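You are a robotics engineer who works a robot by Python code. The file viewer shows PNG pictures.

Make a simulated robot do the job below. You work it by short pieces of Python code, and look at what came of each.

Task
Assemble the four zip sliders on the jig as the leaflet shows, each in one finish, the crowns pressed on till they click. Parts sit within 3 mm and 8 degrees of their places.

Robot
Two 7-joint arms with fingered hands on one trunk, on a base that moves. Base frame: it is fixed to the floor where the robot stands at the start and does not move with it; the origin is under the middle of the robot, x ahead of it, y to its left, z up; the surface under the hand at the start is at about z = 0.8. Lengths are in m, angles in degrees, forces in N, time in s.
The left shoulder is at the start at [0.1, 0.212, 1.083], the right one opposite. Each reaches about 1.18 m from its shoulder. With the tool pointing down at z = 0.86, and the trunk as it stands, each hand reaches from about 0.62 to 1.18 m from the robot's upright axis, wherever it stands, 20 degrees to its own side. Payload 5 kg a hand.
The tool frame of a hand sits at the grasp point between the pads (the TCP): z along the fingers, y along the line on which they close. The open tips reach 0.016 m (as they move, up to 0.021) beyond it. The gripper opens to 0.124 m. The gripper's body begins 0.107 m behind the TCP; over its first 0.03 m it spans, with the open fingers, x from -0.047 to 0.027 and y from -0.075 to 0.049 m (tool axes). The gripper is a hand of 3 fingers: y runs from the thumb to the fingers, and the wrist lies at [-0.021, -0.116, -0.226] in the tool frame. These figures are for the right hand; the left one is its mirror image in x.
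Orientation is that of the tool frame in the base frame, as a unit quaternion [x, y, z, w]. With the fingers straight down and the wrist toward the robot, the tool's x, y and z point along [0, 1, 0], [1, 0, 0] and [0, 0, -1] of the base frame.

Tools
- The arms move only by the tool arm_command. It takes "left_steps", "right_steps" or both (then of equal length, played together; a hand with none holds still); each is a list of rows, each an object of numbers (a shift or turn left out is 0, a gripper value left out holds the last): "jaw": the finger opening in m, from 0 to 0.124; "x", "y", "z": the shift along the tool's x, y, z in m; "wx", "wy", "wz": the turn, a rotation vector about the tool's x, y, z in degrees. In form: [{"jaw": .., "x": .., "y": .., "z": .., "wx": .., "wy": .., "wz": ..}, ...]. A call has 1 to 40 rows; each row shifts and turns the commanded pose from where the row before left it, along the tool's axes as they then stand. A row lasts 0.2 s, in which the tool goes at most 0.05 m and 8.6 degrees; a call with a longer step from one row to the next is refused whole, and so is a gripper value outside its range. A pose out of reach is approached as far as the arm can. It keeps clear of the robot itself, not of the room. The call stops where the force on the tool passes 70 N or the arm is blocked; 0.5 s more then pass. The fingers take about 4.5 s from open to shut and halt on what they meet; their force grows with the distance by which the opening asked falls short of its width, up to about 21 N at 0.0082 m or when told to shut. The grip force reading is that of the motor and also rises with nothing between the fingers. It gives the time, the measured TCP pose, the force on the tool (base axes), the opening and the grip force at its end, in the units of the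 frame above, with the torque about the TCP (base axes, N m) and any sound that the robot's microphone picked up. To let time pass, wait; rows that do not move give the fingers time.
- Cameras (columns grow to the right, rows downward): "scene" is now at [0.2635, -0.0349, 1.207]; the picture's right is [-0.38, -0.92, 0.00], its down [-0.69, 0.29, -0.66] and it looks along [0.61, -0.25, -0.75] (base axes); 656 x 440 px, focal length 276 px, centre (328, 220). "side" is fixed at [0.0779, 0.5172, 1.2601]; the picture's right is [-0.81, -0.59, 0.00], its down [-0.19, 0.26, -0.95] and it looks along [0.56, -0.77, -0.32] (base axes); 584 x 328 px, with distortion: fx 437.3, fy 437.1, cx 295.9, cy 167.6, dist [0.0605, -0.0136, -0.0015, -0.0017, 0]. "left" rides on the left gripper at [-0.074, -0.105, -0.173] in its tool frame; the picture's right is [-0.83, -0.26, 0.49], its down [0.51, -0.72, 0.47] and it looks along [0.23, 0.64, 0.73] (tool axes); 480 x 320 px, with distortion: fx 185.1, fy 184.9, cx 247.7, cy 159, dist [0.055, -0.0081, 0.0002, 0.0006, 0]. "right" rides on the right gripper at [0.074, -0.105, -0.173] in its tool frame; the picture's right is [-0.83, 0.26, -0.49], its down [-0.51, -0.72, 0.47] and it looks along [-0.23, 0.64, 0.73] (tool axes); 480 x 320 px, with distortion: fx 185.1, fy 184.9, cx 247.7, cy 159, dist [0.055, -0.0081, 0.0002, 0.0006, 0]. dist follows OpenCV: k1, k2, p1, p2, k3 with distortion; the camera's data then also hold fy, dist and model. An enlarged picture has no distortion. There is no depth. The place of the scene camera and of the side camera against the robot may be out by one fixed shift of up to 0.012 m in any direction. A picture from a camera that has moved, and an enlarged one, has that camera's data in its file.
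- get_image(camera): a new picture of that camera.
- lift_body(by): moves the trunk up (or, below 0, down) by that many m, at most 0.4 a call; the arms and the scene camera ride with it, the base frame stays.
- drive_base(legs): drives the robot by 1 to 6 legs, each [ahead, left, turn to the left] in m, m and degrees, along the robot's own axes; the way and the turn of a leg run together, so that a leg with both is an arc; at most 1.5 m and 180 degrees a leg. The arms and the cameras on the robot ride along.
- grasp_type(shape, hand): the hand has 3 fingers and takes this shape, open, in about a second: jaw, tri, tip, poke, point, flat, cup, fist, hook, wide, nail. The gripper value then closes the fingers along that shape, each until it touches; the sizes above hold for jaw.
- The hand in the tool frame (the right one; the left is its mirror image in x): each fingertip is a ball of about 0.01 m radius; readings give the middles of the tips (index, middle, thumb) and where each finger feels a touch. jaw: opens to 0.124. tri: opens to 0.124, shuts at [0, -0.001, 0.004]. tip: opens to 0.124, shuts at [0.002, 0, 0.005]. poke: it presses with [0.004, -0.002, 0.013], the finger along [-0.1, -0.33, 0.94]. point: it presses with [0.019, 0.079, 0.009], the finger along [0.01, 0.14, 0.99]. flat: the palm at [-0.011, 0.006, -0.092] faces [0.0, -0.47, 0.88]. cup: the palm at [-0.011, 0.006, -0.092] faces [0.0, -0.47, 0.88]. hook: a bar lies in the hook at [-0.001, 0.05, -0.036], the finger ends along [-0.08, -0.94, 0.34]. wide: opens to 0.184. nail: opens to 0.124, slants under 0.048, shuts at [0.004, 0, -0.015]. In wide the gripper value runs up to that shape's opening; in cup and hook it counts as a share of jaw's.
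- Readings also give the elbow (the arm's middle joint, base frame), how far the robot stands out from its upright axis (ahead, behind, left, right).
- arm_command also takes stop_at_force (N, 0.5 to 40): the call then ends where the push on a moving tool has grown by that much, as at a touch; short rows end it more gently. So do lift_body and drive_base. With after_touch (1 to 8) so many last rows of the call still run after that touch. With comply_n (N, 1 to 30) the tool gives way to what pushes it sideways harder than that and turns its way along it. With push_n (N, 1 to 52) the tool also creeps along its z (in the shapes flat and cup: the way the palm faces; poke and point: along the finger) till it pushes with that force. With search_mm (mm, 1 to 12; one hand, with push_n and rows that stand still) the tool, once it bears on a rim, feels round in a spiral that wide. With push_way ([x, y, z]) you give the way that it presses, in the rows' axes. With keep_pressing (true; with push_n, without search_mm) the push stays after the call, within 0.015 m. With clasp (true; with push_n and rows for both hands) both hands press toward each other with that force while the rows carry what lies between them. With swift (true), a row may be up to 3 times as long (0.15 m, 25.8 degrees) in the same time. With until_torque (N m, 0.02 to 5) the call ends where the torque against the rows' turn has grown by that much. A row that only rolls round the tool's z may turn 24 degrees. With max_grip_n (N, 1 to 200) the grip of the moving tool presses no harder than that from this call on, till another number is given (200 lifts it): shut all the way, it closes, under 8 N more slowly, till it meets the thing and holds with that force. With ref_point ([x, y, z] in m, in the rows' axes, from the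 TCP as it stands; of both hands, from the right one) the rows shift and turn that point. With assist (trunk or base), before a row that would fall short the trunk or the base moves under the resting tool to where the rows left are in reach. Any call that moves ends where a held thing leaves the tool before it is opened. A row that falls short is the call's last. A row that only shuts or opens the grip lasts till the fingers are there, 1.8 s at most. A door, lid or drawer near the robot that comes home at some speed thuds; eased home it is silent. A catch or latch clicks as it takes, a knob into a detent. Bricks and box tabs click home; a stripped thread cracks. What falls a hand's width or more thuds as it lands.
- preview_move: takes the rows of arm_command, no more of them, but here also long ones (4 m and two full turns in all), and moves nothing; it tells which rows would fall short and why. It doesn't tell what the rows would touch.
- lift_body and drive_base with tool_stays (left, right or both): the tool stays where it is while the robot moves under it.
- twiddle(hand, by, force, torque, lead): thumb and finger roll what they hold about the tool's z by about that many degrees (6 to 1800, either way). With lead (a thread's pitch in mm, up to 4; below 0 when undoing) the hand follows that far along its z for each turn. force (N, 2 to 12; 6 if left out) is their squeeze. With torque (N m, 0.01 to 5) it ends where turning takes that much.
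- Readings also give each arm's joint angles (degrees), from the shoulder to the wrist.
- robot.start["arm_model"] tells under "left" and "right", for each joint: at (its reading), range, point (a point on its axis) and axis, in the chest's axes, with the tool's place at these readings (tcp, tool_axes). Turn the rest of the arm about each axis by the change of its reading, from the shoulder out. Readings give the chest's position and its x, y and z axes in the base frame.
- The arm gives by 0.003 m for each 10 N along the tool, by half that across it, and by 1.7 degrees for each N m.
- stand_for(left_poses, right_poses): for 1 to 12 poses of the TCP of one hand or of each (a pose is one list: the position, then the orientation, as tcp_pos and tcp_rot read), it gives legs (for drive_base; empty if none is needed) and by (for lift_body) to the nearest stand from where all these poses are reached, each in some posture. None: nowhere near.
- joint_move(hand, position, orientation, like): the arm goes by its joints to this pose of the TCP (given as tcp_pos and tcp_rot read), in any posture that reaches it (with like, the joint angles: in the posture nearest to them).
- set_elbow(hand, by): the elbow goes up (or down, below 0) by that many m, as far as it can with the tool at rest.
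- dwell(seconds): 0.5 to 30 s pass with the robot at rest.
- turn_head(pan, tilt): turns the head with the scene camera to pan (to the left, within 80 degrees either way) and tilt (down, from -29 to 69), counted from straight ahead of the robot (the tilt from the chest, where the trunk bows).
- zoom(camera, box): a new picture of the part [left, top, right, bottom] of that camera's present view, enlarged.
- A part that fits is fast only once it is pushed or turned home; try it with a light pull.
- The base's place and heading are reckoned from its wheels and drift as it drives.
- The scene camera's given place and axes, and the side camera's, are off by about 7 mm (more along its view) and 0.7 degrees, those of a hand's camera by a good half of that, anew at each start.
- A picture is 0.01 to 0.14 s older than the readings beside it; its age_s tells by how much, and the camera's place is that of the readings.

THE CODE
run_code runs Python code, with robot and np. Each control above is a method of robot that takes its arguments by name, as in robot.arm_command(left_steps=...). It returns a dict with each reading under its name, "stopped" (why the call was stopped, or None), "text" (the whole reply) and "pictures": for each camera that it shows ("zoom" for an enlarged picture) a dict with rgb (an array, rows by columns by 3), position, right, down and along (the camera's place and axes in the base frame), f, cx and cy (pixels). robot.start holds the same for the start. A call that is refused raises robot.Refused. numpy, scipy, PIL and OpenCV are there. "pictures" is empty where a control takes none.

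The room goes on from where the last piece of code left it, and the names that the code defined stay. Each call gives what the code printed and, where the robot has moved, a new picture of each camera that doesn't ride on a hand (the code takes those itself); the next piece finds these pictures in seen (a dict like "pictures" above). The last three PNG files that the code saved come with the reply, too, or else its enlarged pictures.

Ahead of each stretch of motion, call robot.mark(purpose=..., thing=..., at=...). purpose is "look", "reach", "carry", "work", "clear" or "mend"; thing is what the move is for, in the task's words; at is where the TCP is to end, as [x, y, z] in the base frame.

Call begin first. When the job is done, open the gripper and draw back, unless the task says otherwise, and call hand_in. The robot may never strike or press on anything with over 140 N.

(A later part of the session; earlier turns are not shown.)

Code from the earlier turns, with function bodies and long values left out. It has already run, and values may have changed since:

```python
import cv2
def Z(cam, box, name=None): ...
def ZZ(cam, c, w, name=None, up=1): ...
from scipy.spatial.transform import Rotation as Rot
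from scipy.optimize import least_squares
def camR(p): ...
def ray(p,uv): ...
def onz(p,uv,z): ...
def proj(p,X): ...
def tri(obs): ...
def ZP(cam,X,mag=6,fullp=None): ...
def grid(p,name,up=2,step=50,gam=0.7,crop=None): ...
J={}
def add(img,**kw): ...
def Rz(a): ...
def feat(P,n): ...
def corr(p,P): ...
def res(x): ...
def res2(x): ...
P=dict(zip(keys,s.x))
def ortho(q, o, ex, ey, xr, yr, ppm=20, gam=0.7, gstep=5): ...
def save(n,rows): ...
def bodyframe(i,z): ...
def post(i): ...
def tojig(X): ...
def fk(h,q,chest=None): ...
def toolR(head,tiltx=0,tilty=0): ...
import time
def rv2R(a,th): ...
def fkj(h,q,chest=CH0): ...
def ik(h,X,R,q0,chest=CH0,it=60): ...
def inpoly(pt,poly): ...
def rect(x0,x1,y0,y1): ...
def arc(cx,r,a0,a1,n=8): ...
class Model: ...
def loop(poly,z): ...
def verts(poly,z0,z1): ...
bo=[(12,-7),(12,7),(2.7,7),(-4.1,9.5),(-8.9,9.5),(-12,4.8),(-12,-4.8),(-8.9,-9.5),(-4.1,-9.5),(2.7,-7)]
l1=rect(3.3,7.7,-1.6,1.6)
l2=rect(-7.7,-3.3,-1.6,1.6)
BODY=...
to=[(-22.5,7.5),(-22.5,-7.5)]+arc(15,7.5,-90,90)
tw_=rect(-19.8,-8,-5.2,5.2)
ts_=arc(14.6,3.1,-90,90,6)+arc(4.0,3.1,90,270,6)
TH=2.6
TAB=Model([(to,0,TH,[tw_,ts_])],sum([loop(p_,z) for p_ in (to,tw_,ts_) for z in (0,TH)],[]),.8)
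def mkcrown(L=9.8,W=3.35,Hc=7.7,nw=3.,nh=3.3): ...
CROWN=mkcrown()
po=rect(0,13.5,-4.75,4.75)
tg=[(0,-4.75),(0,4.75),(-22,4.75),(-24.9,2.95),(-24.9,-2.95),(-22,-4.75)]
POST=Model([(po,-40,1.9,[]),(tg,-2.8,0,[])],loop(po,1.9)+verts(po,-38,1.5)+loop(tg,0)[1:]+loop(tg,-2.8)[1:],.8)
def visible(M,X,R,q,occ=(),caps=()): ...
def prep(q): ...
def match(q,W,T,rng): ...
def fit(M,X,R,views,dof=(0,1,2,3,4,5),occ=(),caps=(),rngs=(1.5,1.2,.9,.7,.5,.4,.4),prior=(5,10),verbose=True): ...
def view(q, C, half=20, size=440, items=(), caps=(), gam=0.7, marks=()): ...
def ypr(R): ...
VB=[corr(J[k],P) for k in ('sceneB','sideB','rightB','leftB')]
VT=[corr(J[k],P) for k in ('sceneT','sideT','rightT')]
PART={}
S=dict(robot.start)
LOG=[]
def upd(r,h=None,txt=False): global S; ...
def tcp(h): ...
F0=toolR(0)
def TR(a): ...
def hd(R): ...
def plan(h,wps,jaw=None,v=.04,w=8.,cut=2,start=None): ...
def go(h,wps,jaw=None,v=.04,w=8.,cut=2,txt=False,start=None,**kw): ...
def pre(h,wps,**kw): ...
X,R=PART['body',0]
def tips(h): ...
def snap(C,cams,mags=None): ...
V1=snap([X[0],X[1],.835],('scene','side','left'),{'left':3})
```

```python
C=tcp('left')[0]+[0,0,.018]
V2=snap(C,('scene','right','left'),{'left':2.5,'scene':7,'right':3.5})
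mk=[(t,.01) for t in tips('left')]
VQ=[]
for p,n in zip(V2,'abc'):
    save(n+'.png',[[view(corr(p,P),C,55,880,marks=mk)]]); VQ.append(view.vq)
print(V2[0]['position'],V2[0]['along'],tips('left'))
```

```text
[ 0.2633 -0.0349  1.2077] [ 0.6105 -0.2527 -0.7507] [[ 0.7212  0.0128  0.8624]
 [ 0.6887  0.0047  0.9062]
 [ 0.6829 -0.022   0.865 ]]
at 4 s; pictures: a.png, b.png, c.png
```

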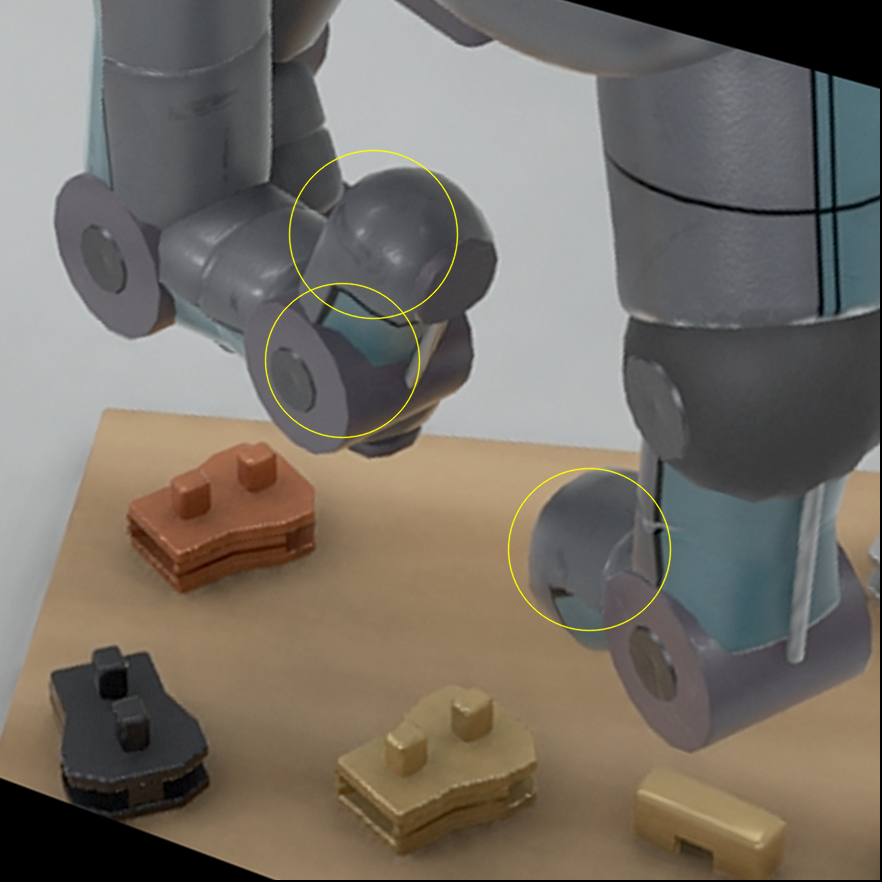

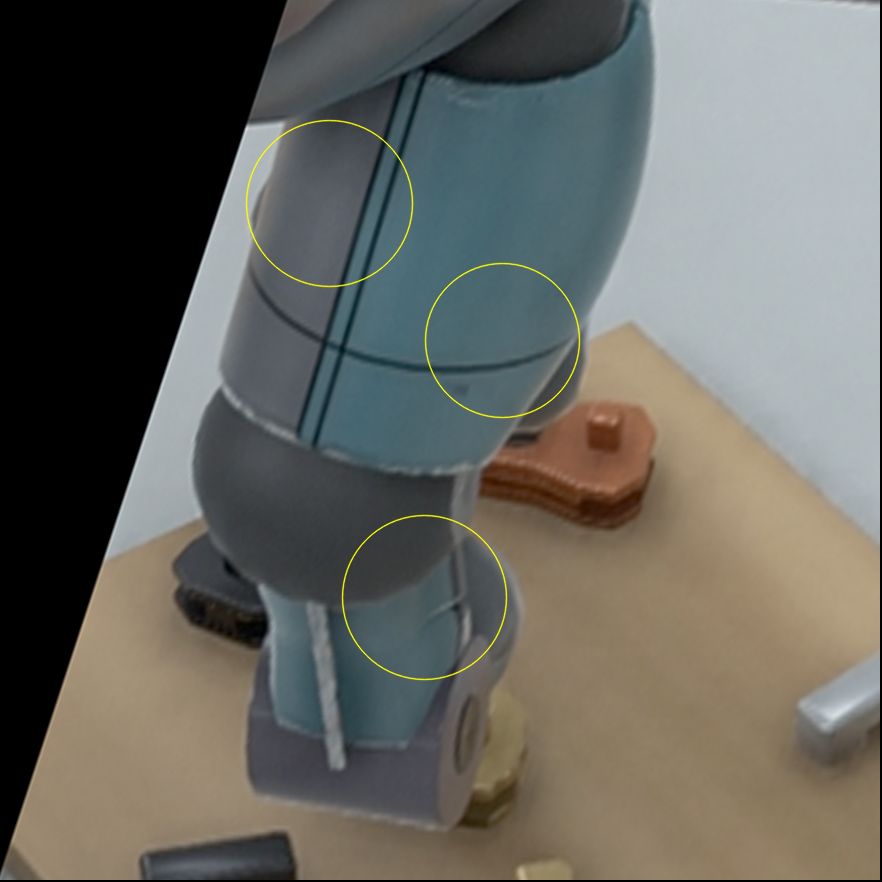

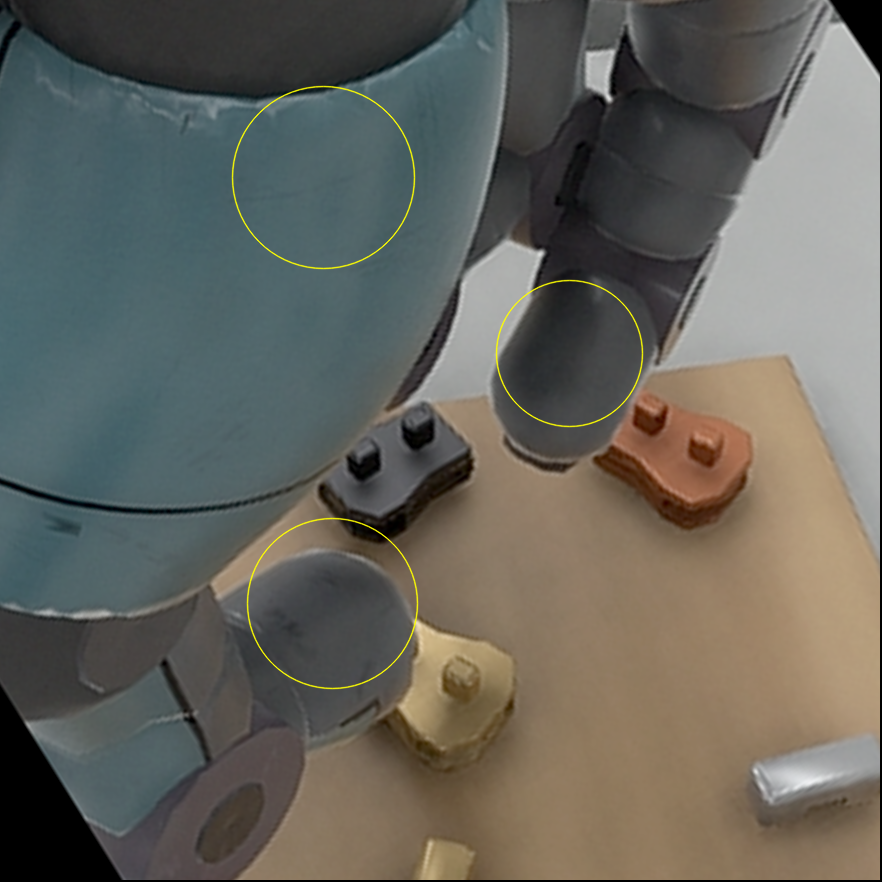

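```python
def setpose(q,pos,R):
    q=dict(q); q['position']=pos; q['right'],q['down'],q['along']=R.T; return q
def fitcam(qs,items,caps=(),rngs=(2,1.5,1,.7,.5,.4),prior=(3,.5),verbose=True,occ=()):
    single=isinstance(qs,dict)
    if single: qs=[qs]
    for q in qs: prep(q)
    p0=qs[0]['position'].copy();R0=camR(qs[0]); x=np.zeros(6)
    ap=lambda q,x:setpose(q,p0+R0@x[:3]/1000,R0@Rot.from_rotvec(np.radians(x[3:])).as_matrix())
    for rng in rngs:
        D=[]
        for q in qs:
            q=ap(q,x); W=[];T=[]
            for M,X,R in items:
                u=proj(q,X)[0]
                if not(-150<u[0]<q['rgb'].shape[1]+150 and -150<u[1]<q['rgb'].shape[0]+150): continue
                v=visible(M,X,R,q,occ,caps); W.append(X+M.p[v]@R.T/1000);T.append(M.t[v]@R.T)
            if W and sum(map(len,W))>3:
                W=np.vstack(W);T=np.vstack(T); D.append((q,W)+match(q,W,T,rng))
        f=lambda x:np.concatenate([((proj(ap(q,x),W)-u)*n).sum(1)*w for q,W,u,n,w in D]+[np.tile(np.concatenate([x[:3]/prior[0],x[3:]/prior[1]])*.05,30)])
        s=least_squares(f,x,loss='cauchy',f_scale=max(.12,rng*.3)); x=s.x
    if verbose: print('cam',qs[0]['cam'],[len(d[1]) for d in D],'med',round(float(np.median(np.abs(s.fun[:-180]))),3),x.round(2))
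    out=[ap(q,x) for q in qs]
    return out[0] if single else out
MOD={'body':BODY,'crown':CROWN,'tab':TAB}
def items(ks): return [(MOD[k[0]],*PART[k]) for k in ks]
onB=[(k,i) for k in('body','crown') for i in range(4)]
caps=[(t-[0,0,.003],.012) for t in tips('left')]
qs=fitcam(corr(V1[0],P),items(onB),caps); ql=fitcam(corr(V1[2],P),items(onB),caps,rngs=(3,3,2,1.5,1,.7,.5,.4))
save('a.png',[[view(q,np.array([.71,-.02,.81]),60,660,items(onB)) for q in (qs,ql)]])
def recam(vq,q_old,q_new):
    Rr=camR(q_new)@camR(q_old).T; return setpose(vq,q_new['position'],Rr@camR(vq))
vs=recam(VQ[0],corr(V2[0],P),qs); vl=recam(VQ[2],corr(V2[2],P),ql); vr=VQ[1]
Xt,Rt=tcp('left')
for n,ob in dict(nail=[(vs,(385,454)),(vl,(538,466))],hub=[(vr,(467,729)),(vl,(231,822))],thumb=[(vs,(608,552)),(vl,(332,634))]).items():
    x,e=tri(ob); print(n,x,e,(x-Xt)@Rt*1000)
print('cam in tool',(ql['position']-Xt)@Rt*1000,(V1[2]['position']-Xt)@Rt*1000, np.degrees(Rot.from_matrix(camR(V1[2]).T@camR(ql)).as_rotvec()))
```

```text
cam scene [2602] med 0.067 [-0.49  0.03 -0.25 -0.    0.06  0.02]
cam left [2333] med 0.054 [-2.05 -1.64 -0.57 -0.06  0.17  0.08]
nail [0.7161 0.0064 0.8511] [0.39, 0.39] [-4.8942 17.4484 -2.0844]
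hub [ 0.6683 -0.0497  0.8739] [0.15, 0.15] [-12.8588 -55.7586 -25.0096]
thumb [ 0.6826 -0.0242  0.8652] [0.17, 0.17] [ -4.0935 -27.913  -16.2698]
cam in tool [ -71.6617 -104.5871 -174.1651] [ -73.7716 -108.4523 -172.558 ] [-0.1699 -0.1531 -0.1133]
at 4 s; pictures: a.png
```

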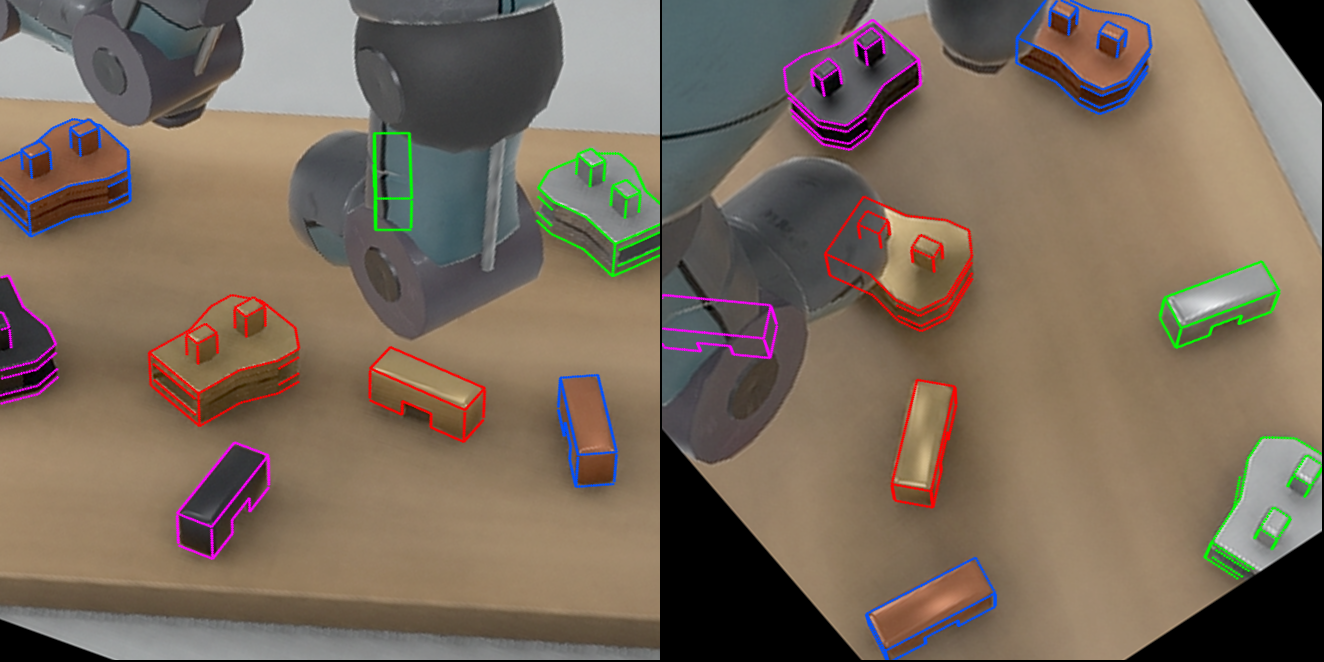

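```python
print(V1[2]['position'],V2[2]['position'],V1[0]['position'],V2[0]['position'])
upd(robot.dwell(seconds=0.5),'left'); Xt,Rt=tcp('left'); print(S['chest position'],S['left_fingertips'])
p=robot.get_image(camera='left')['pictures']['left']; print((p['position']-Xt)@Rt*1000, Rt.T@camR(p))
V3=snap([X[0],X[1],.835],('scene','left'),{'left':3})
qs=fitcam(corr(V3[0],P),items(onB),caps); ql=fitcam(corr(V3[1],P),items(onB),caps,rngs=(3,3,2,1.5,1,.7,.5,.4))
vs=recam(VQ[0],corr(V2[0],P),qs); vl=recam(VQ[2],corr(V2[2],P),ql); vr=VQ[1]
for n,ob in dict(nail=[(vs,(385,454)),(vl,(538,466))],hub=[(vr,(467,729)),(vl,(231,822))],thumb=[(vs,(608,552)),(vl,(332,634))]).items():
    x,e=tri(ob); print(n,x,e,(x-Xt)@Rt*1000)
print('cam in tool',(ql['position']-Xt)@Rt*1000,(V3[1]['position']-Xt)@Rt*1000, np.degrees(Rot.from_matrix(camR(V3[1]).T@camR(ql)).as_rotvec()))
```

```text
[ 0.6717 -0.1304  1.0213] [ 0.6717 -0.1304  1.0213] [ 0.2633 -0.0349  1.2077] [ 0.2633 -0.0349  1.2077]
t 4.3 stop None | left [ 0.7002 -0.002   0.8492] [43.33 -0.11  0.05] F [-0.6, 0.6, 0.0] gap 0.0288 grip 0.0
    left_mean force: [-0.05, 0.16, 0.16]
    right_mean force: [-0.03, 0.16, -0.22]
[0.0837, -0.0001, 1.0934] [[-0.0037, 0.0255, -0.0134], [0.0128, -0.0036, -0.0572], [-0.0027, -0.0262, -0.0161]]
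[ -73.6988 -108.3837 -172.5578] [[-0.8315  0.5054  0.2306]
 [-0.2616 -0.7223  0.6402]
 [ 0.4901  0.472   0.7328]]
cam scene [2602] med 0.065 [-0.81 -0.   -0.23 -0.01  0.08  0.03]
cam left [2332] med 0.05 [-1.91 -2.08 -0.36 -0.17  0.14  0.09]
nail [0.7163 0.0065 0.8511] [0.31, 0.31] [-4.8607 17.5128 -1.8501]
hub [ 0.6686 -0.0493  0.8735] [0.16, 0.16] [-12.7079 -55.4181 -24.3938]
thumb [ 0.6828 -0.0241  0.8651] [0.26, 0.26] [ -4.079  -27.7825 -15.9913]
cam in tool [ -71.8774 -104.1008 -174.156 ] [ -73.6988 -108.3837 -172.5578] [-0.2806 -0.1873 -0.1106]
at 4 s; pictures: scene, side, 090_zoom.png, 092_zoom.png
```

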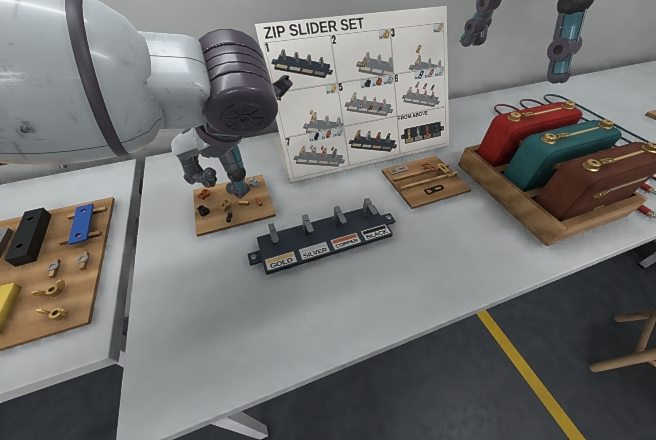

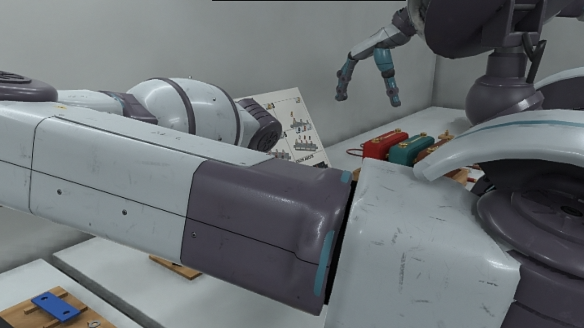

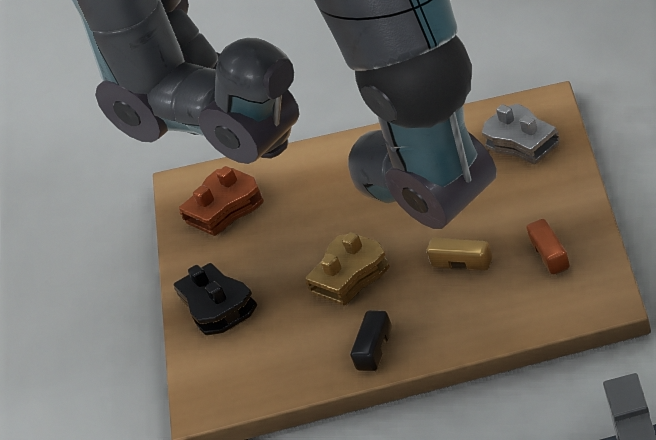

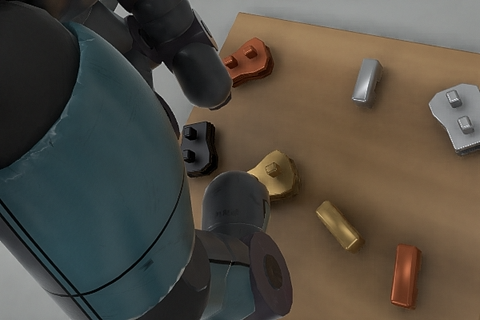

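```python
tr=tips('right')
rows=[]
for t in (tr[0],tr[2]):
    vv=snap(t,('scene','side','right'),{'side':12,'scene':8,'right':5})
    rows.append([view(corr(p,P),t,28,440,marks=[(t,.01)],gam=.5) for p in vv])
save('a.png',rows)
```

```text
at 4 s; pictures: a.png
```

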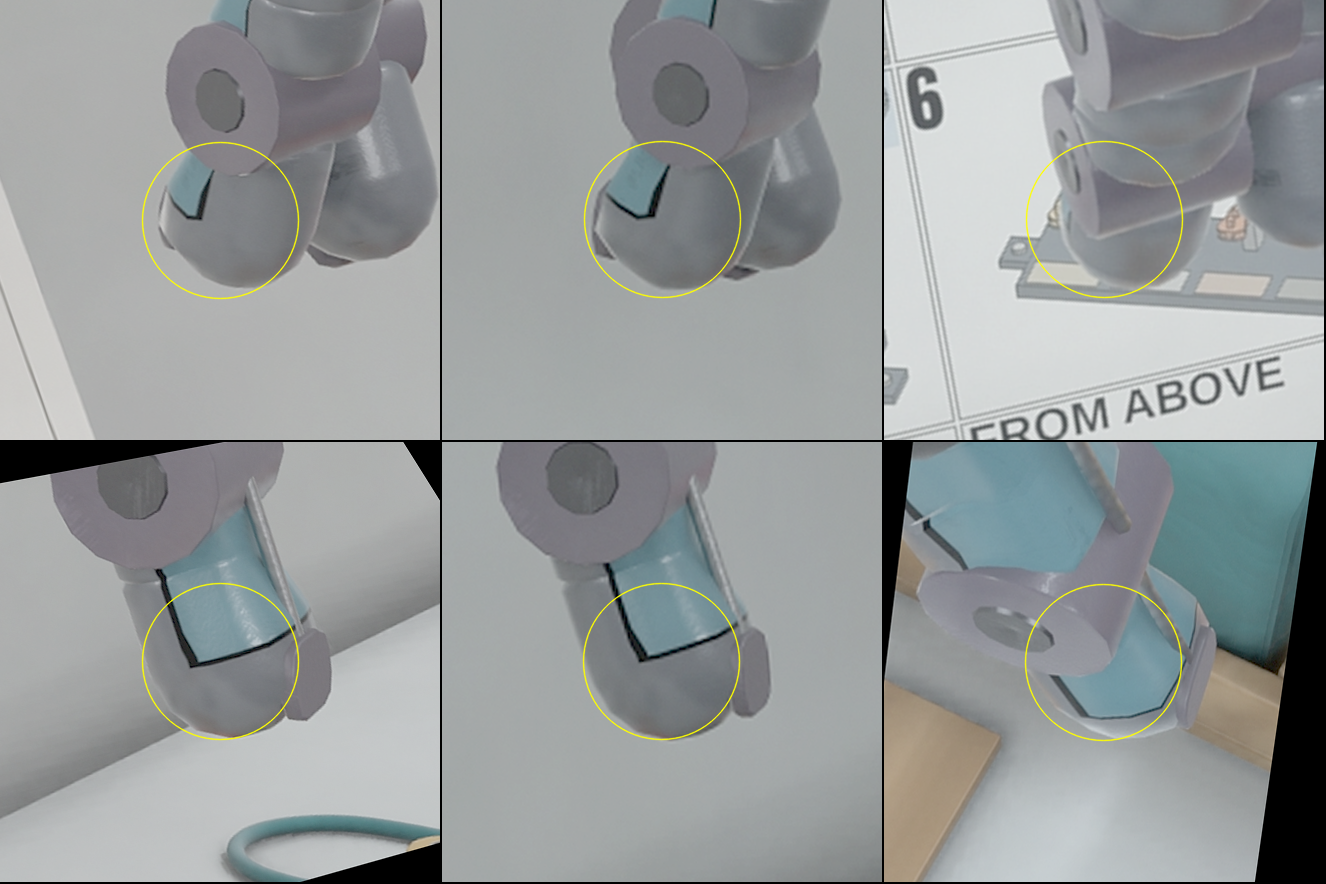

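```python
HC={}
Xtrue=Xt+Rt@np.array([-1.2,-.6,0])/1000
HC['left']=(camR(ql).T@(Xtrue-ql['position']),camR(ql).T@Rt)   # tool pose in hand camera frame
OFF={'left':Xtrue-Xt,'right':np.zeros(3)}; ROFF={'left':np.eye(3),'right':np.eye(3)}
def true(h):
    X,R=tcp(h); return X+OFF[h],ROFF[h]@R
def handcam(p):
    h=p['cam']; X,R=true(h); Rc=R@HC[h][1].T; return setpose(p,X-Rc@HC[h][0],Rc)
def fromcam(q):
    h=q['cam']; Rc=camR(q); return q['position']+Rc@HC[h][0],Rc@HC[h][1]
def setoff(q):
    h=q['cam']; X,R=fromcam(q); x,r=tcp(h); OFF[h]=X-x; ROFF[h]=R@r.T; print('off',h,OFF[h]*1000,np.degrees(Rot.from_matrix(ROFF[h]).as_rotvec()).round(2))
def fcaps(h):
    X,R=true(h); t=np.array(S[h+'_fingertips']); out=[]
    for c,d,n in ((t[0],[0,.8,-.6],4),(t[2],[0,-.95,-.3],4),(t[1],[0,.5,.8],3)):
        for k in range(n): out.append((X+R@(c+[0,0,.001]+np.array(d)*.009*k),.0112+.0005*k))
    return out
X,R=PART['body',0]; Rg=TR([43.4,0,0])
G=X+R@np.array([-.0058,0,0])-Rg@np.array([-.0034,-.0003,-.002])
robot.mark(purpose='reach',thing='gold slider body',at=G.tolist())
print('cmd',G+[0,0,.012]-OFF['left'])
go('left',[(G+[0,0,.012]-OFF['left'],43.4)],v=.012)
V=snap(X,('scene','left'),{'left':3})
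qs=fitcam(corr(V[0],P),items(onB),fcaps('left')); ql=fitcam(handcam(V[1]),items(onB),fcaps('left')); setoff(ql)
print('to go',(G-true('left')[0])@Rg*1000,hd(true('left')[1]))
save('a.png',[[view(q,X+[0,0,.01],45,660,items(onB),fcaps('left')) for q in (qs,ql)]])
```

```text
cmd [ 0.7002 -0.0024  0.8182]
t 5.8 stop None | left [ 0.6995 -0.0018  0.8188] [43.33 -0.11  0.05] F [0.9, 0.1, 0.1] gap 0.0288 grip 0.0
    left joints allow a turn about the tool's z of: [290.0, -50.0]
cam scene [2263] med 0.053 [-0.85 -2.63 -0.34 -0.22  0.1  -0.15]
cam left [2061] med 0.058 [ 0.31  0.59  0.61  0.27 -0.06 -0.07]
off left [ 1.0255 -0.861  -0.4792] [ 0.13 -0.24 -0.05]
to go [-0.7785 -0.6124 12.1354] [43.2795 -0.3723 -0.0273]
at 6 s; pictures: scene, side, a.png
```

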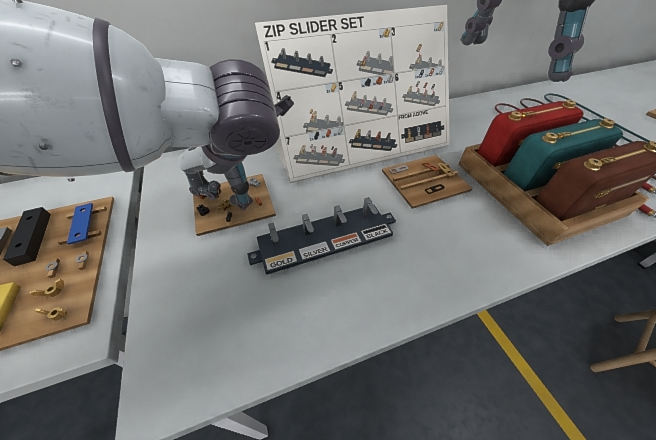

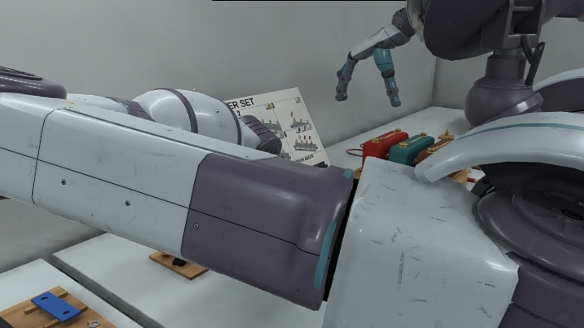

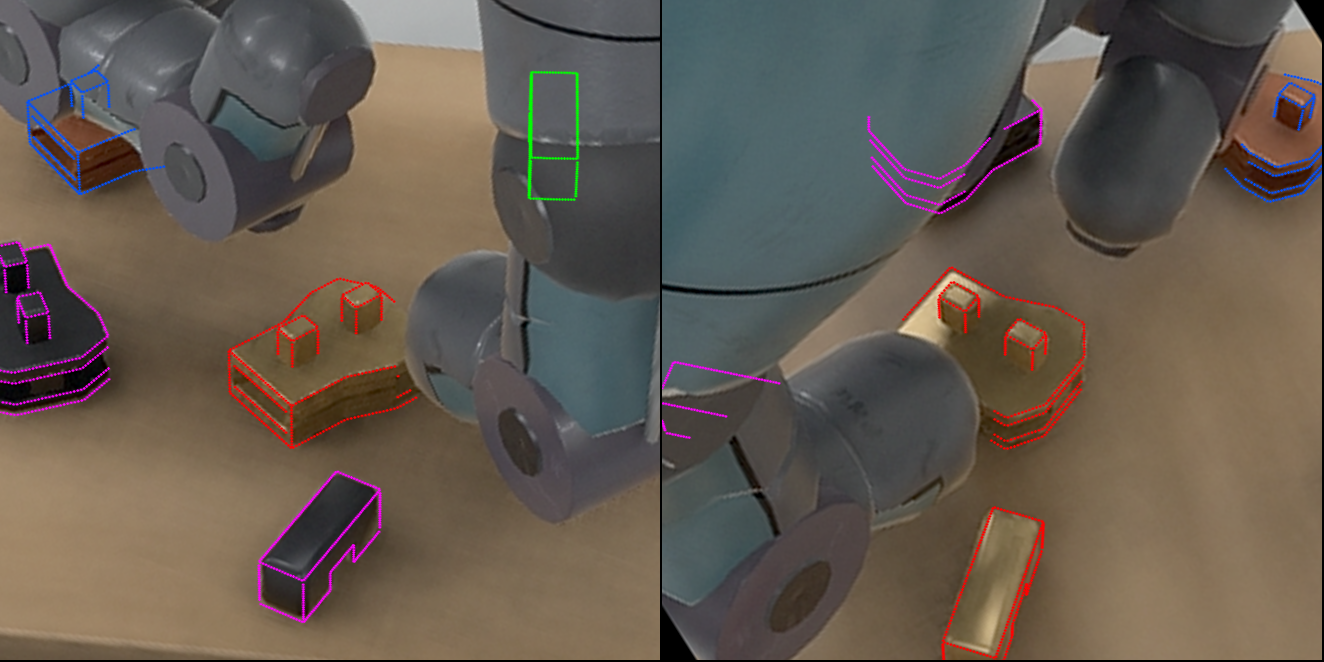

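```python
go('left',[(G+[0,0,.003]-OFF['left'],None)],v=.008,stop_at_force=3)
upd(robot.arm_command(left_steps=[{}]*3,push_n=3),'left'); print(S['left_fingertips'])
V=snap(X,('scene','left'),{'left':3})
qs=fitcam(corr(V[0],P),items(onB),fcaps('left')); ql=fitcam(handcam(V[1]),items(onB),fcaps('left')); setoff(ql)
print('to go',(G-true('left')[0])@Rg*1000,hd(true('left')[1]))
save('a.png',[[view(q,X+[0,0,.01],45,660,items(onB),fcaps('left')) for q in (qs,ql)]])
```

```text
t 7.0 stop None | left [ 0.6992 -0.0037  0.8086] [43.33 -0.11  0.05] F [-0.6, 1.1, 0.1] gap 0.0288 grip 0.1
    left joints allow a turn about the tool's z of: [290.0, -50.0]
t 8.0 stop None | left [ 0.6982 -0.0028  0.806 ] [43.33 -0.11  0.05] F [-0.3, 0.5, 0.8] gap 0.0288 grip 0.2
    left_mean force: [0.24, 0.26, 0.06]
    right_mean force: [0.15, -0.14, 0.04]
    left joints allow a turn about the tool's z of: [290.0, -50.0]
[[-0.0037, 0.0255, -0.0134], [0.0128, -0.0036, -0.0572], [-0.0027, -0.0262, -0.0161]]
cam scene [2211] med 0.048 [-0.05  0.25  0.2   0.02 -0.    0.01]
cam left [1966] med 0.061 [ 0.83 -1.36 -0.29 -0.06 -0.08  0.1 ]
off left [ 2.0822 -1.2706  0.0806] [ 0.21 -0.12 -0.06]
to go [ 0.0786  0.5329 -0.1048] [43.2764 -0.3393  0.1133]
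at 8 s; pictures: scene, side, a.png
```

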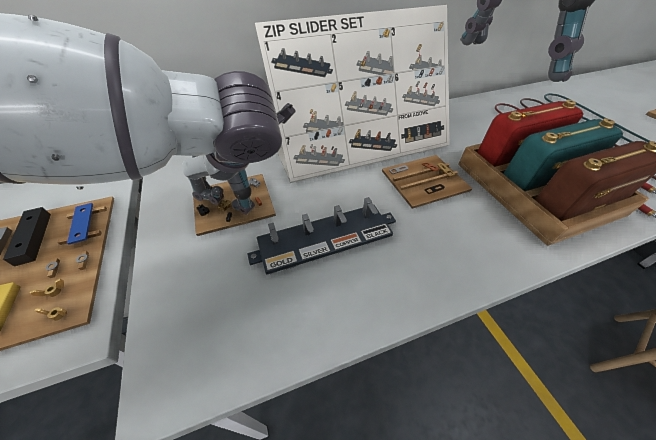

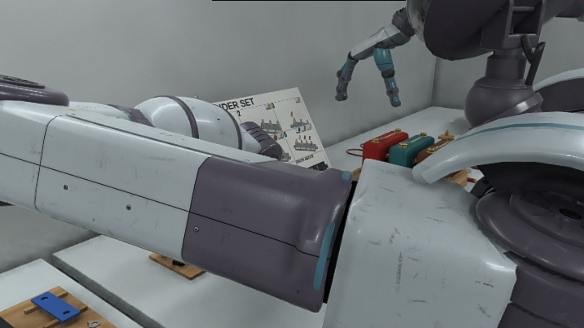

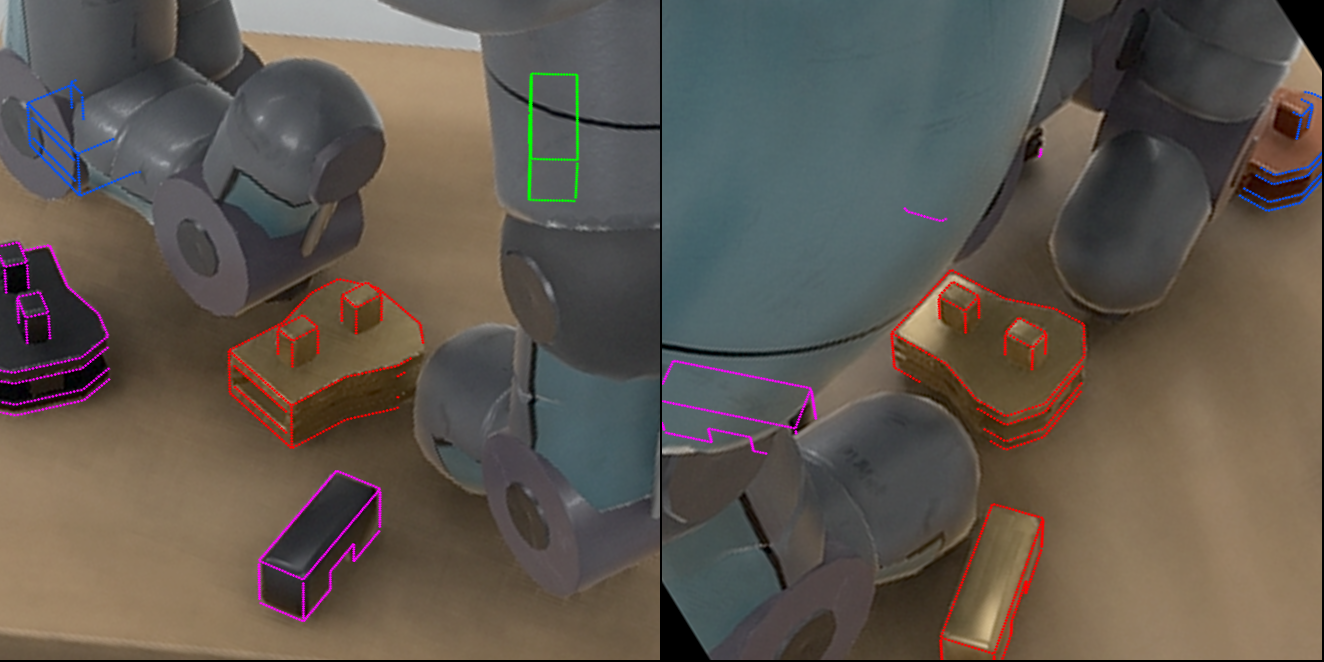

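```python
upd(robot.arm_command(left_steps=[{'jaw':0.0}]+[{}]*3,push_n=3,max_grip_n=5),'left'); print(S['left_fingertips'])
V=snap(X,('scene','left'),{'left':3})
onB.remove(('body',0))
qs=fitcam(corr(V[0],P),items(onB),fcaps('left')); ql=fitcam(handcam(V[1]),items(onB),fcaps('left')); setoff(ql)
print('to go',(G-true('left')[0])@Rg*1000,hd(true('left')[1]))
Xb,Rb=fit(BODY,*PART['body',0],[qs,ql],caps=fcaps('left')); print(Xb,ypr(Rb))
save('a.png',[[view(q,X+[0,0,.01],35,660,[(BODY,Xb,Rb)]+items(onB),fcaps('left')) for q in (qs,ql)]])
```

```text
t 10.1 stop None | left [ 0.6983 -0.0028  0.8065] [43.33 -0.15 -0.06] F [0.9, -0.1, 2.2] gap 0.0104 grip 4.6
    left_mean force: [0.06, -0.09, 2.96]
    left_touch: [[-0.004, 0.0074, -0.0076], -, [-0.0019, -0.0126, -0.0082]]
    right_mean force: [-0.25, 0.02, -0.12]
    left joints allow a turn about the tool's z of: [290.0, -50.0]
[[-0.005, 0.0129, -0.0143], [0.0115, -0.0041, -0.0678], [-0.0035, -0.02, -0.0172]]
cam scene [1899] med 0.044 [-1.28 -0.08 -0.42 -0.    0.13 -0.01]
cam left [1722] med 0.049 [-0.1   0.28  0.22  0.07  0.04 -0.04]
off left [ 2.1641 -1.168  -0.1697] [ 0.19 -0.2  -0.08]
to go [0.129  0.3302 0.1449] [43.2499 -0.4291 -0.0623]
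fit n [325, 266] med 0.014 moved [-0.5757 -0.2536  0.1512] [-1.1 -1.1  3.7]
[ 0.6982 -0.0024  0.8083] [137.1  -1.   -1.1]
at 10 s; pictures: scene, side, a.png
```

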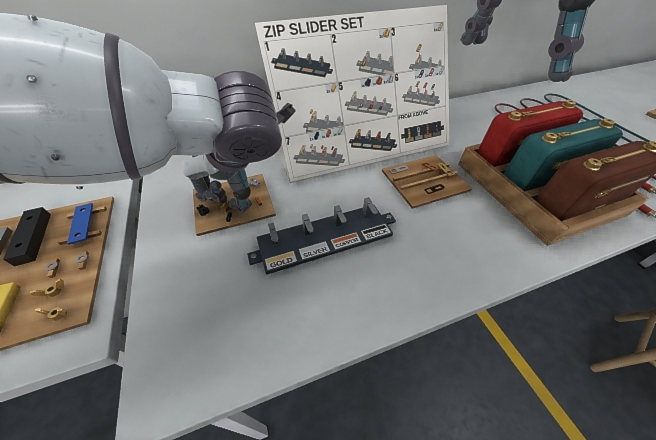

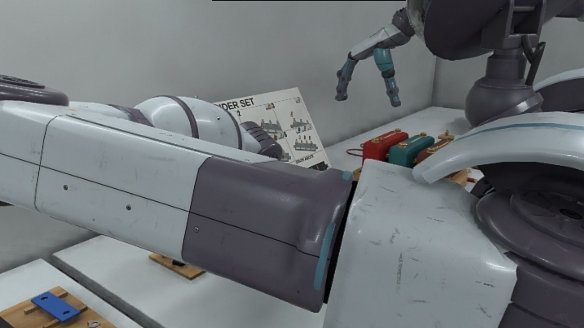

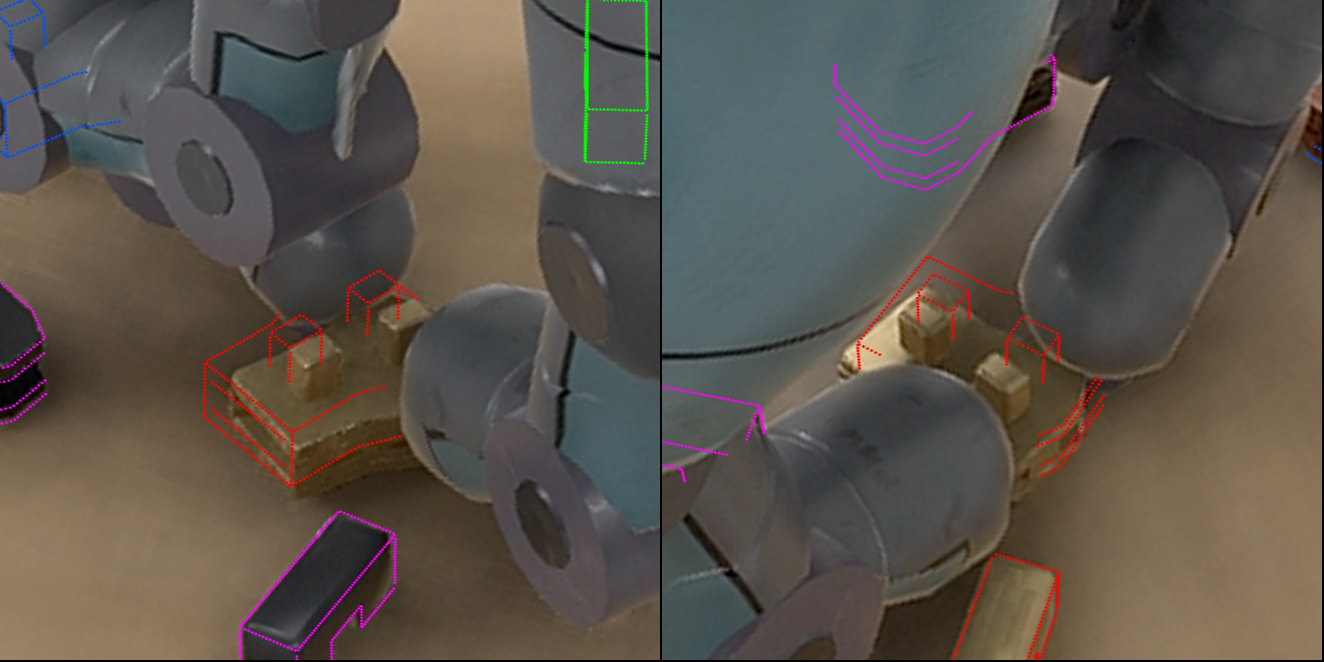

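```python
def tensor(q,smm,X):
    sc=q['f']/((X-q['position'])@camR(q)[:,2])/1000
    I=prep(q); gx=cv2.Sobel(I,cv2.CV_32F,1,0)/8*sc*.2; gy=cv2.Sobel(I,cv2.CV_32F,0,1)/8*sc*.2
    a,b,c=(gx*gx).sum(2),(gx*gy).sum(2),(gy*gy).sum(2); m=a+c; w=1/(m+25)
    T=np.stack([(a-c)*w,2*b*w],2); return cv2.GaussianBlur(T,(0,0),max(.5,smm*sc))
def search(M,X,R,views,caps=(),occ=(),dt=(3,3,2),dr=(6,6,8),N=1500,seed=0):
    rs=np.random.RandomState(seed); D=[]
    for q in views:
        v=np.where(visible(M,X,R,q,occ,caps))[0][::2]; D.append((q,M.p[v]/1000,M.t[v]))
    def score(xs,Ts):
        Rs=R@Rot.from_rotvec(np.radians(xs[:,3:])).as_matrix(); Xs=X+xs[:,:3]@R.T/1000; tot=0;n=0
        for (q,p,t),T in zip(D,Ts):
            if len(p)<2: continue
            W=(Xs[:,None]+np.einsum('nij,kj->nki',Rs,p)).reshape(-1,3); tt=np.einsum('nij,kj->nki',Rs,t).reshape(-1,3)
            uv=proj(q,W); d=proj(q,W+tt*1e-4)-uv; an=2*np.arctan2(d[:,0],-d[:,1]); uv=(uv-.5).astype(np.float32).reshape(len(xs),-1,2); an=an.reshape(len(xs),-1)
            g=cv2.remap(T,uv[...,0],uv[...,1],cv2.INTER_LINEAR); tot=tot+(g[...,0]*np.cos(an)+g[...,1]*np.sin(an)).sum(1); n+=len(p)
        return tot/n
    sd=np.array(list(dt)+list(dr),float); xs=rs.uniform(-1,1,(N*3,6))*sd; xs[0]=0
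    for smm,k in ((.6,.25),(.45,.16),(.3,.1),(.2,.06),(.15,.035),(.1,.02),(.1,0)):
        Ts=[tensor(q,smm,X) for q,_,_ in D]; s_=score(xs,Ts); o=np.argsort(-s_)[:30]; best=xs[o]
        xs=np.vstack([best,best[rs.randint(0,30,N)]+rs.randn(N,6)*np.where(sd>0,[3,3,3,12,12,12],0)*k])
    b=best[0]; print('search',b.round(1),round(float(s_[o[0]]),3))
    return X+R@b[:3]/1000,R@Rot.from_rotvec(np.radians(b[3:])).as_matrix()
def locate(M,X,R,views,caps=(),occ=(),**kw):
    X,R=search(M,X,R,views,caps,occ,**kw); return fit(M,X,R,views,caps=caps,occ=occ,rngs=(.5,.4,.3,.3))
t0=time.time()
Xb,Rb=locate(BODY,*PART['body',0],[qs,ql],caps=fcaps('left'),dt=(3,5,2)); print(Xb,ypr(Rb),time.time()-t0)
Xt,Rt=true('left'); print((Xb-Xt)@Rt*1000)
save('a.png',[[view(q,X+[0,0,.01],25,600,[(BODY,Xb,Rb)]+items(onB),fcaps('left'),gam=.55) for q in (qs,ql)]])
pre('left',[(Xt+[0,0,.07],38),([.56,-.06,.92],-60),([.515,-.069,.88],-92),([.517,-.069,.85],-92)])
```

```text
search [-0.6  5.   0.1 -1.7  3.  -8.9] 0.344
fit n [300, 243] med 0.051 moved [-0.1761 -0.181  -0.028 ] [1.7 0.  0.4]
[ 0.6953 -0.0062  0.8082] [124.8   2.9  -0.2] 1.1414756774902344
[ 1.9237 -5.2516 -1.926 ]
21 every row is in reach
left fingertips at the last pose, as now bent (base frame): [[0.512, -0.083, 0.863], [0.53, -0.066, 0.917], [0.515, -0.05, 0.866]]
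at 10 s; pictures: scene, side, a.png
```

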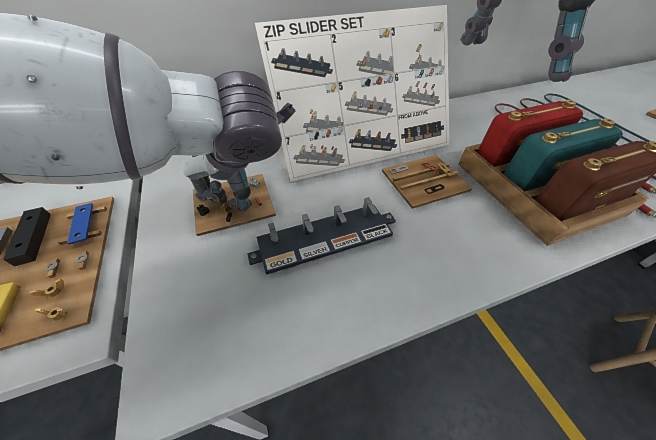

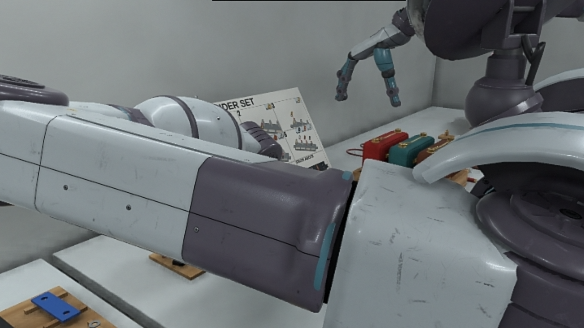

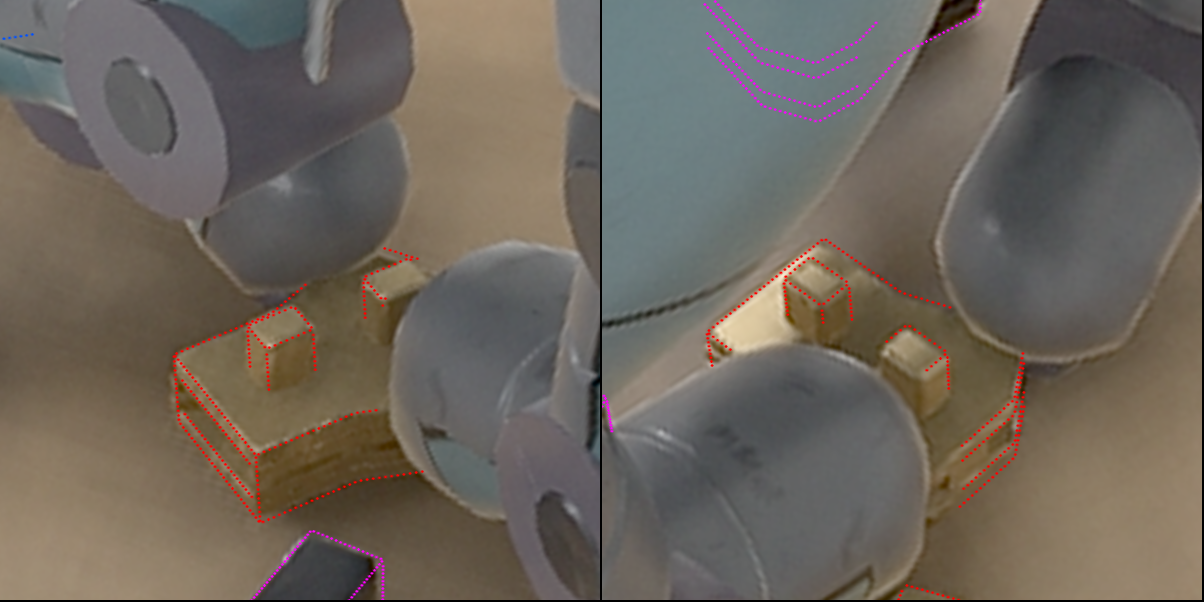

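```python
Xt,Rt=true('left'); INH={'left':((Xb-Xt)@Rt,Rt.T@Rb)}
def held(h):
    X,R=true(h); return X+R@INH[h][0],R@INH[h][1]
def sethold(h,Xb,Rb):
    X,R=true(h); INH[h]=((Xb-X)@R,R.T@Rb); print('in hand',INH[h][0]*1000,'part ypr',ypr(Rb))
robot.mark(purpose='carry',thing='gold slider body',at=[.543,-.07,.844])
upd(robot.arm_command(left_steps=[{'z':-.004},{'z':-.008},{'z':-.008},{'z':-.005}]),'left'); print(S['left_fingertips'])
V=snap(X,('scene','left'),{'left':3})
qs=fitcam(corr(V[0],P),items(onB),fcaps('left')); ql=fitcam(handcam(V[1]),items(onB),fcaps('left')); setoff(ql)
Xb,Rb=locate(BODY,*held('left'),[qs,ql],caps=fcaps('left'),dr=(12,12,10)); sethold('left',Xb,Rb)
save('a.png',[[view(q,Xb,30,600,[(BODY,Xb,Rb)],fcaps('left'),gam=.55) for q in (qs,ql)]])
```

```text
t 11.3 stop None | left [ 0.6973 -0.0028  0.8302] [43.33 -0.11  0.05] F [0.3, 0.2, -0.5] gap 0.01 grip 5.2
    left_touch: [[-0.0031, 0.006, -0.0075], -, [-0.0011, -0.0129, -0.0073]]
    left joints allow a turn about the tool's z of: [290.0, -50.0]
[[-0.0061, 0.0129, -0.0139], [0.0115, -0.0041, -0.0678], [-0.0033, -0.0205, -0.0165]]
cam scene [2235] med 0.061 [-1.24 -0.56 -0.32 -0.05  0.13 -0.02]
cam left [1883] med 0.051 [-1.41 -0.2  -0.59 -0.05  0.14 -0.07]
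off left [ 1.6734 -0.8877  0.7138] [ 0.03 -0.23 -0.08]
search [ 0.3  0.2 -0.8  1.7 -3.6 -1.1] 0.401
fit n [291, 258] med 0.052 moved [-0.1216 -0.1127  0.0768] [ 0.9 -0.1  0.1]
in hand [ 2.1819 -5.6077 -1.1656] part ypr [123.7  -0.7   2.5]
at 11 s; pictures: scene, side, a.png
```

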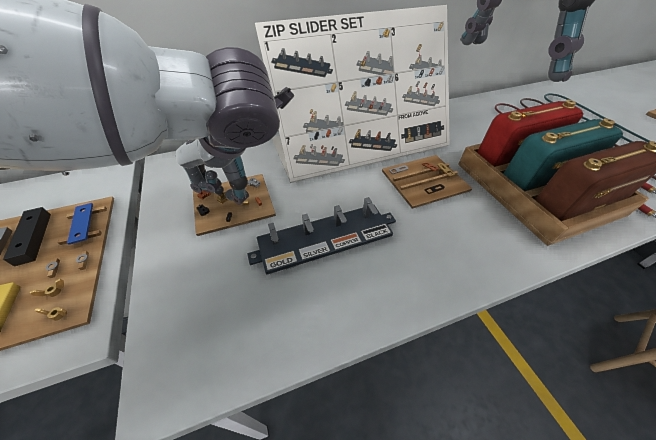

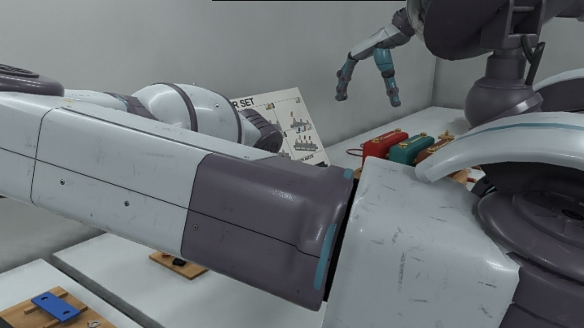

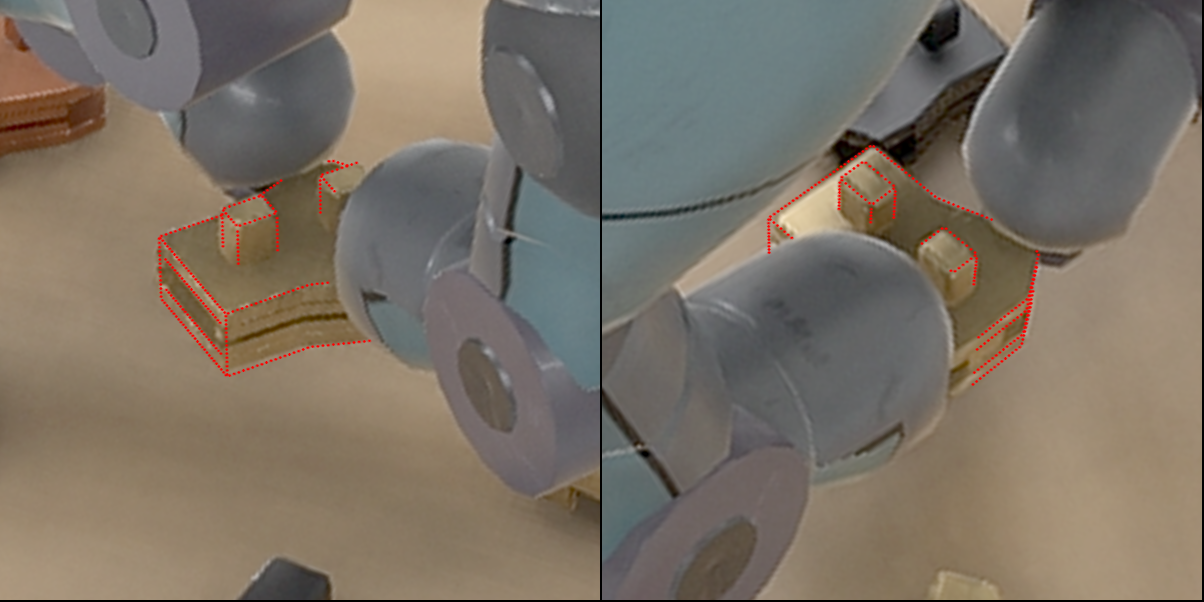

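```python
RJ=Rz(P['jyaw'])
def jp(i,a,b,z): return post(i)+RJ@np.array([a,b,z])/1000
def toolfor(h,Xp,Rp):
    R=Rp@INH[h][1].T; X=Xp-R@INH[h][0]; return X-OFF[h],hd(ROFF[h].T@R)
def rel(i,X,R): return ((X-post(i))@RJ*1000).round(2),ypr(RJ.T@R)
LAB=Model([],sum([loop(rect(-47.25,-25.34,-25,25),-39.86)],[]),1.5)
POSTS=[(POST,post(i),RJ) for i in range(4)]; LABS=[(LAB,post(i),RJ) for i in range(4)]
Xg,ag=toolfor('left',jp(0,-45,0,-5.35),RJ); print(Xg,ag)
Xt,Rt=tcp('left')
go('left',[(Xt+[-.01,0,.06],35),(Xg+[0,.005,.06],[ag[0]+8,0,0]),(Xg,ag)],v=.025,w=7.5)
print(S['left_joint angles'],S['chest position'])
C=jp(0,-25,0,0)
V=snap(C,('scene','left','side','right'),{'left':3.5})
save('a.png',[[view(q,C,45,600,[(BODY,*held('left'))]+POSTS+LABS,fcaps('left'),gam=.6) for q in qq] for qq in ((corr(V[0],P),handcam(V[1])),(corr(V[2],P),corr(V[3],P)))])
```

```text
[ 0.5203 -0.0738  0.8438] [-82.4965  -2.6333  -1.4666]
t 15.8 stop None | left [ 0.522  -0.0729  0.8436] [-82.16  -2.78  -1.34] F [-0.1, -0.7, -0.1] gap 0.0099 grip 4.9
    left_touch: [[-0.0033, 0.0064, -0.0069], -, [-0.0022, -0.0117, -0.0068]]
    left joints allow a turn about the tool's z of: [190.0, -140.0]
[136.4, 39.5, -103.6, 129.5, 86.3, -40.0, 9.9] [0.0828, -0.0004, 1.0937]
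at 16 s; pictures: scene, side, a.png
```

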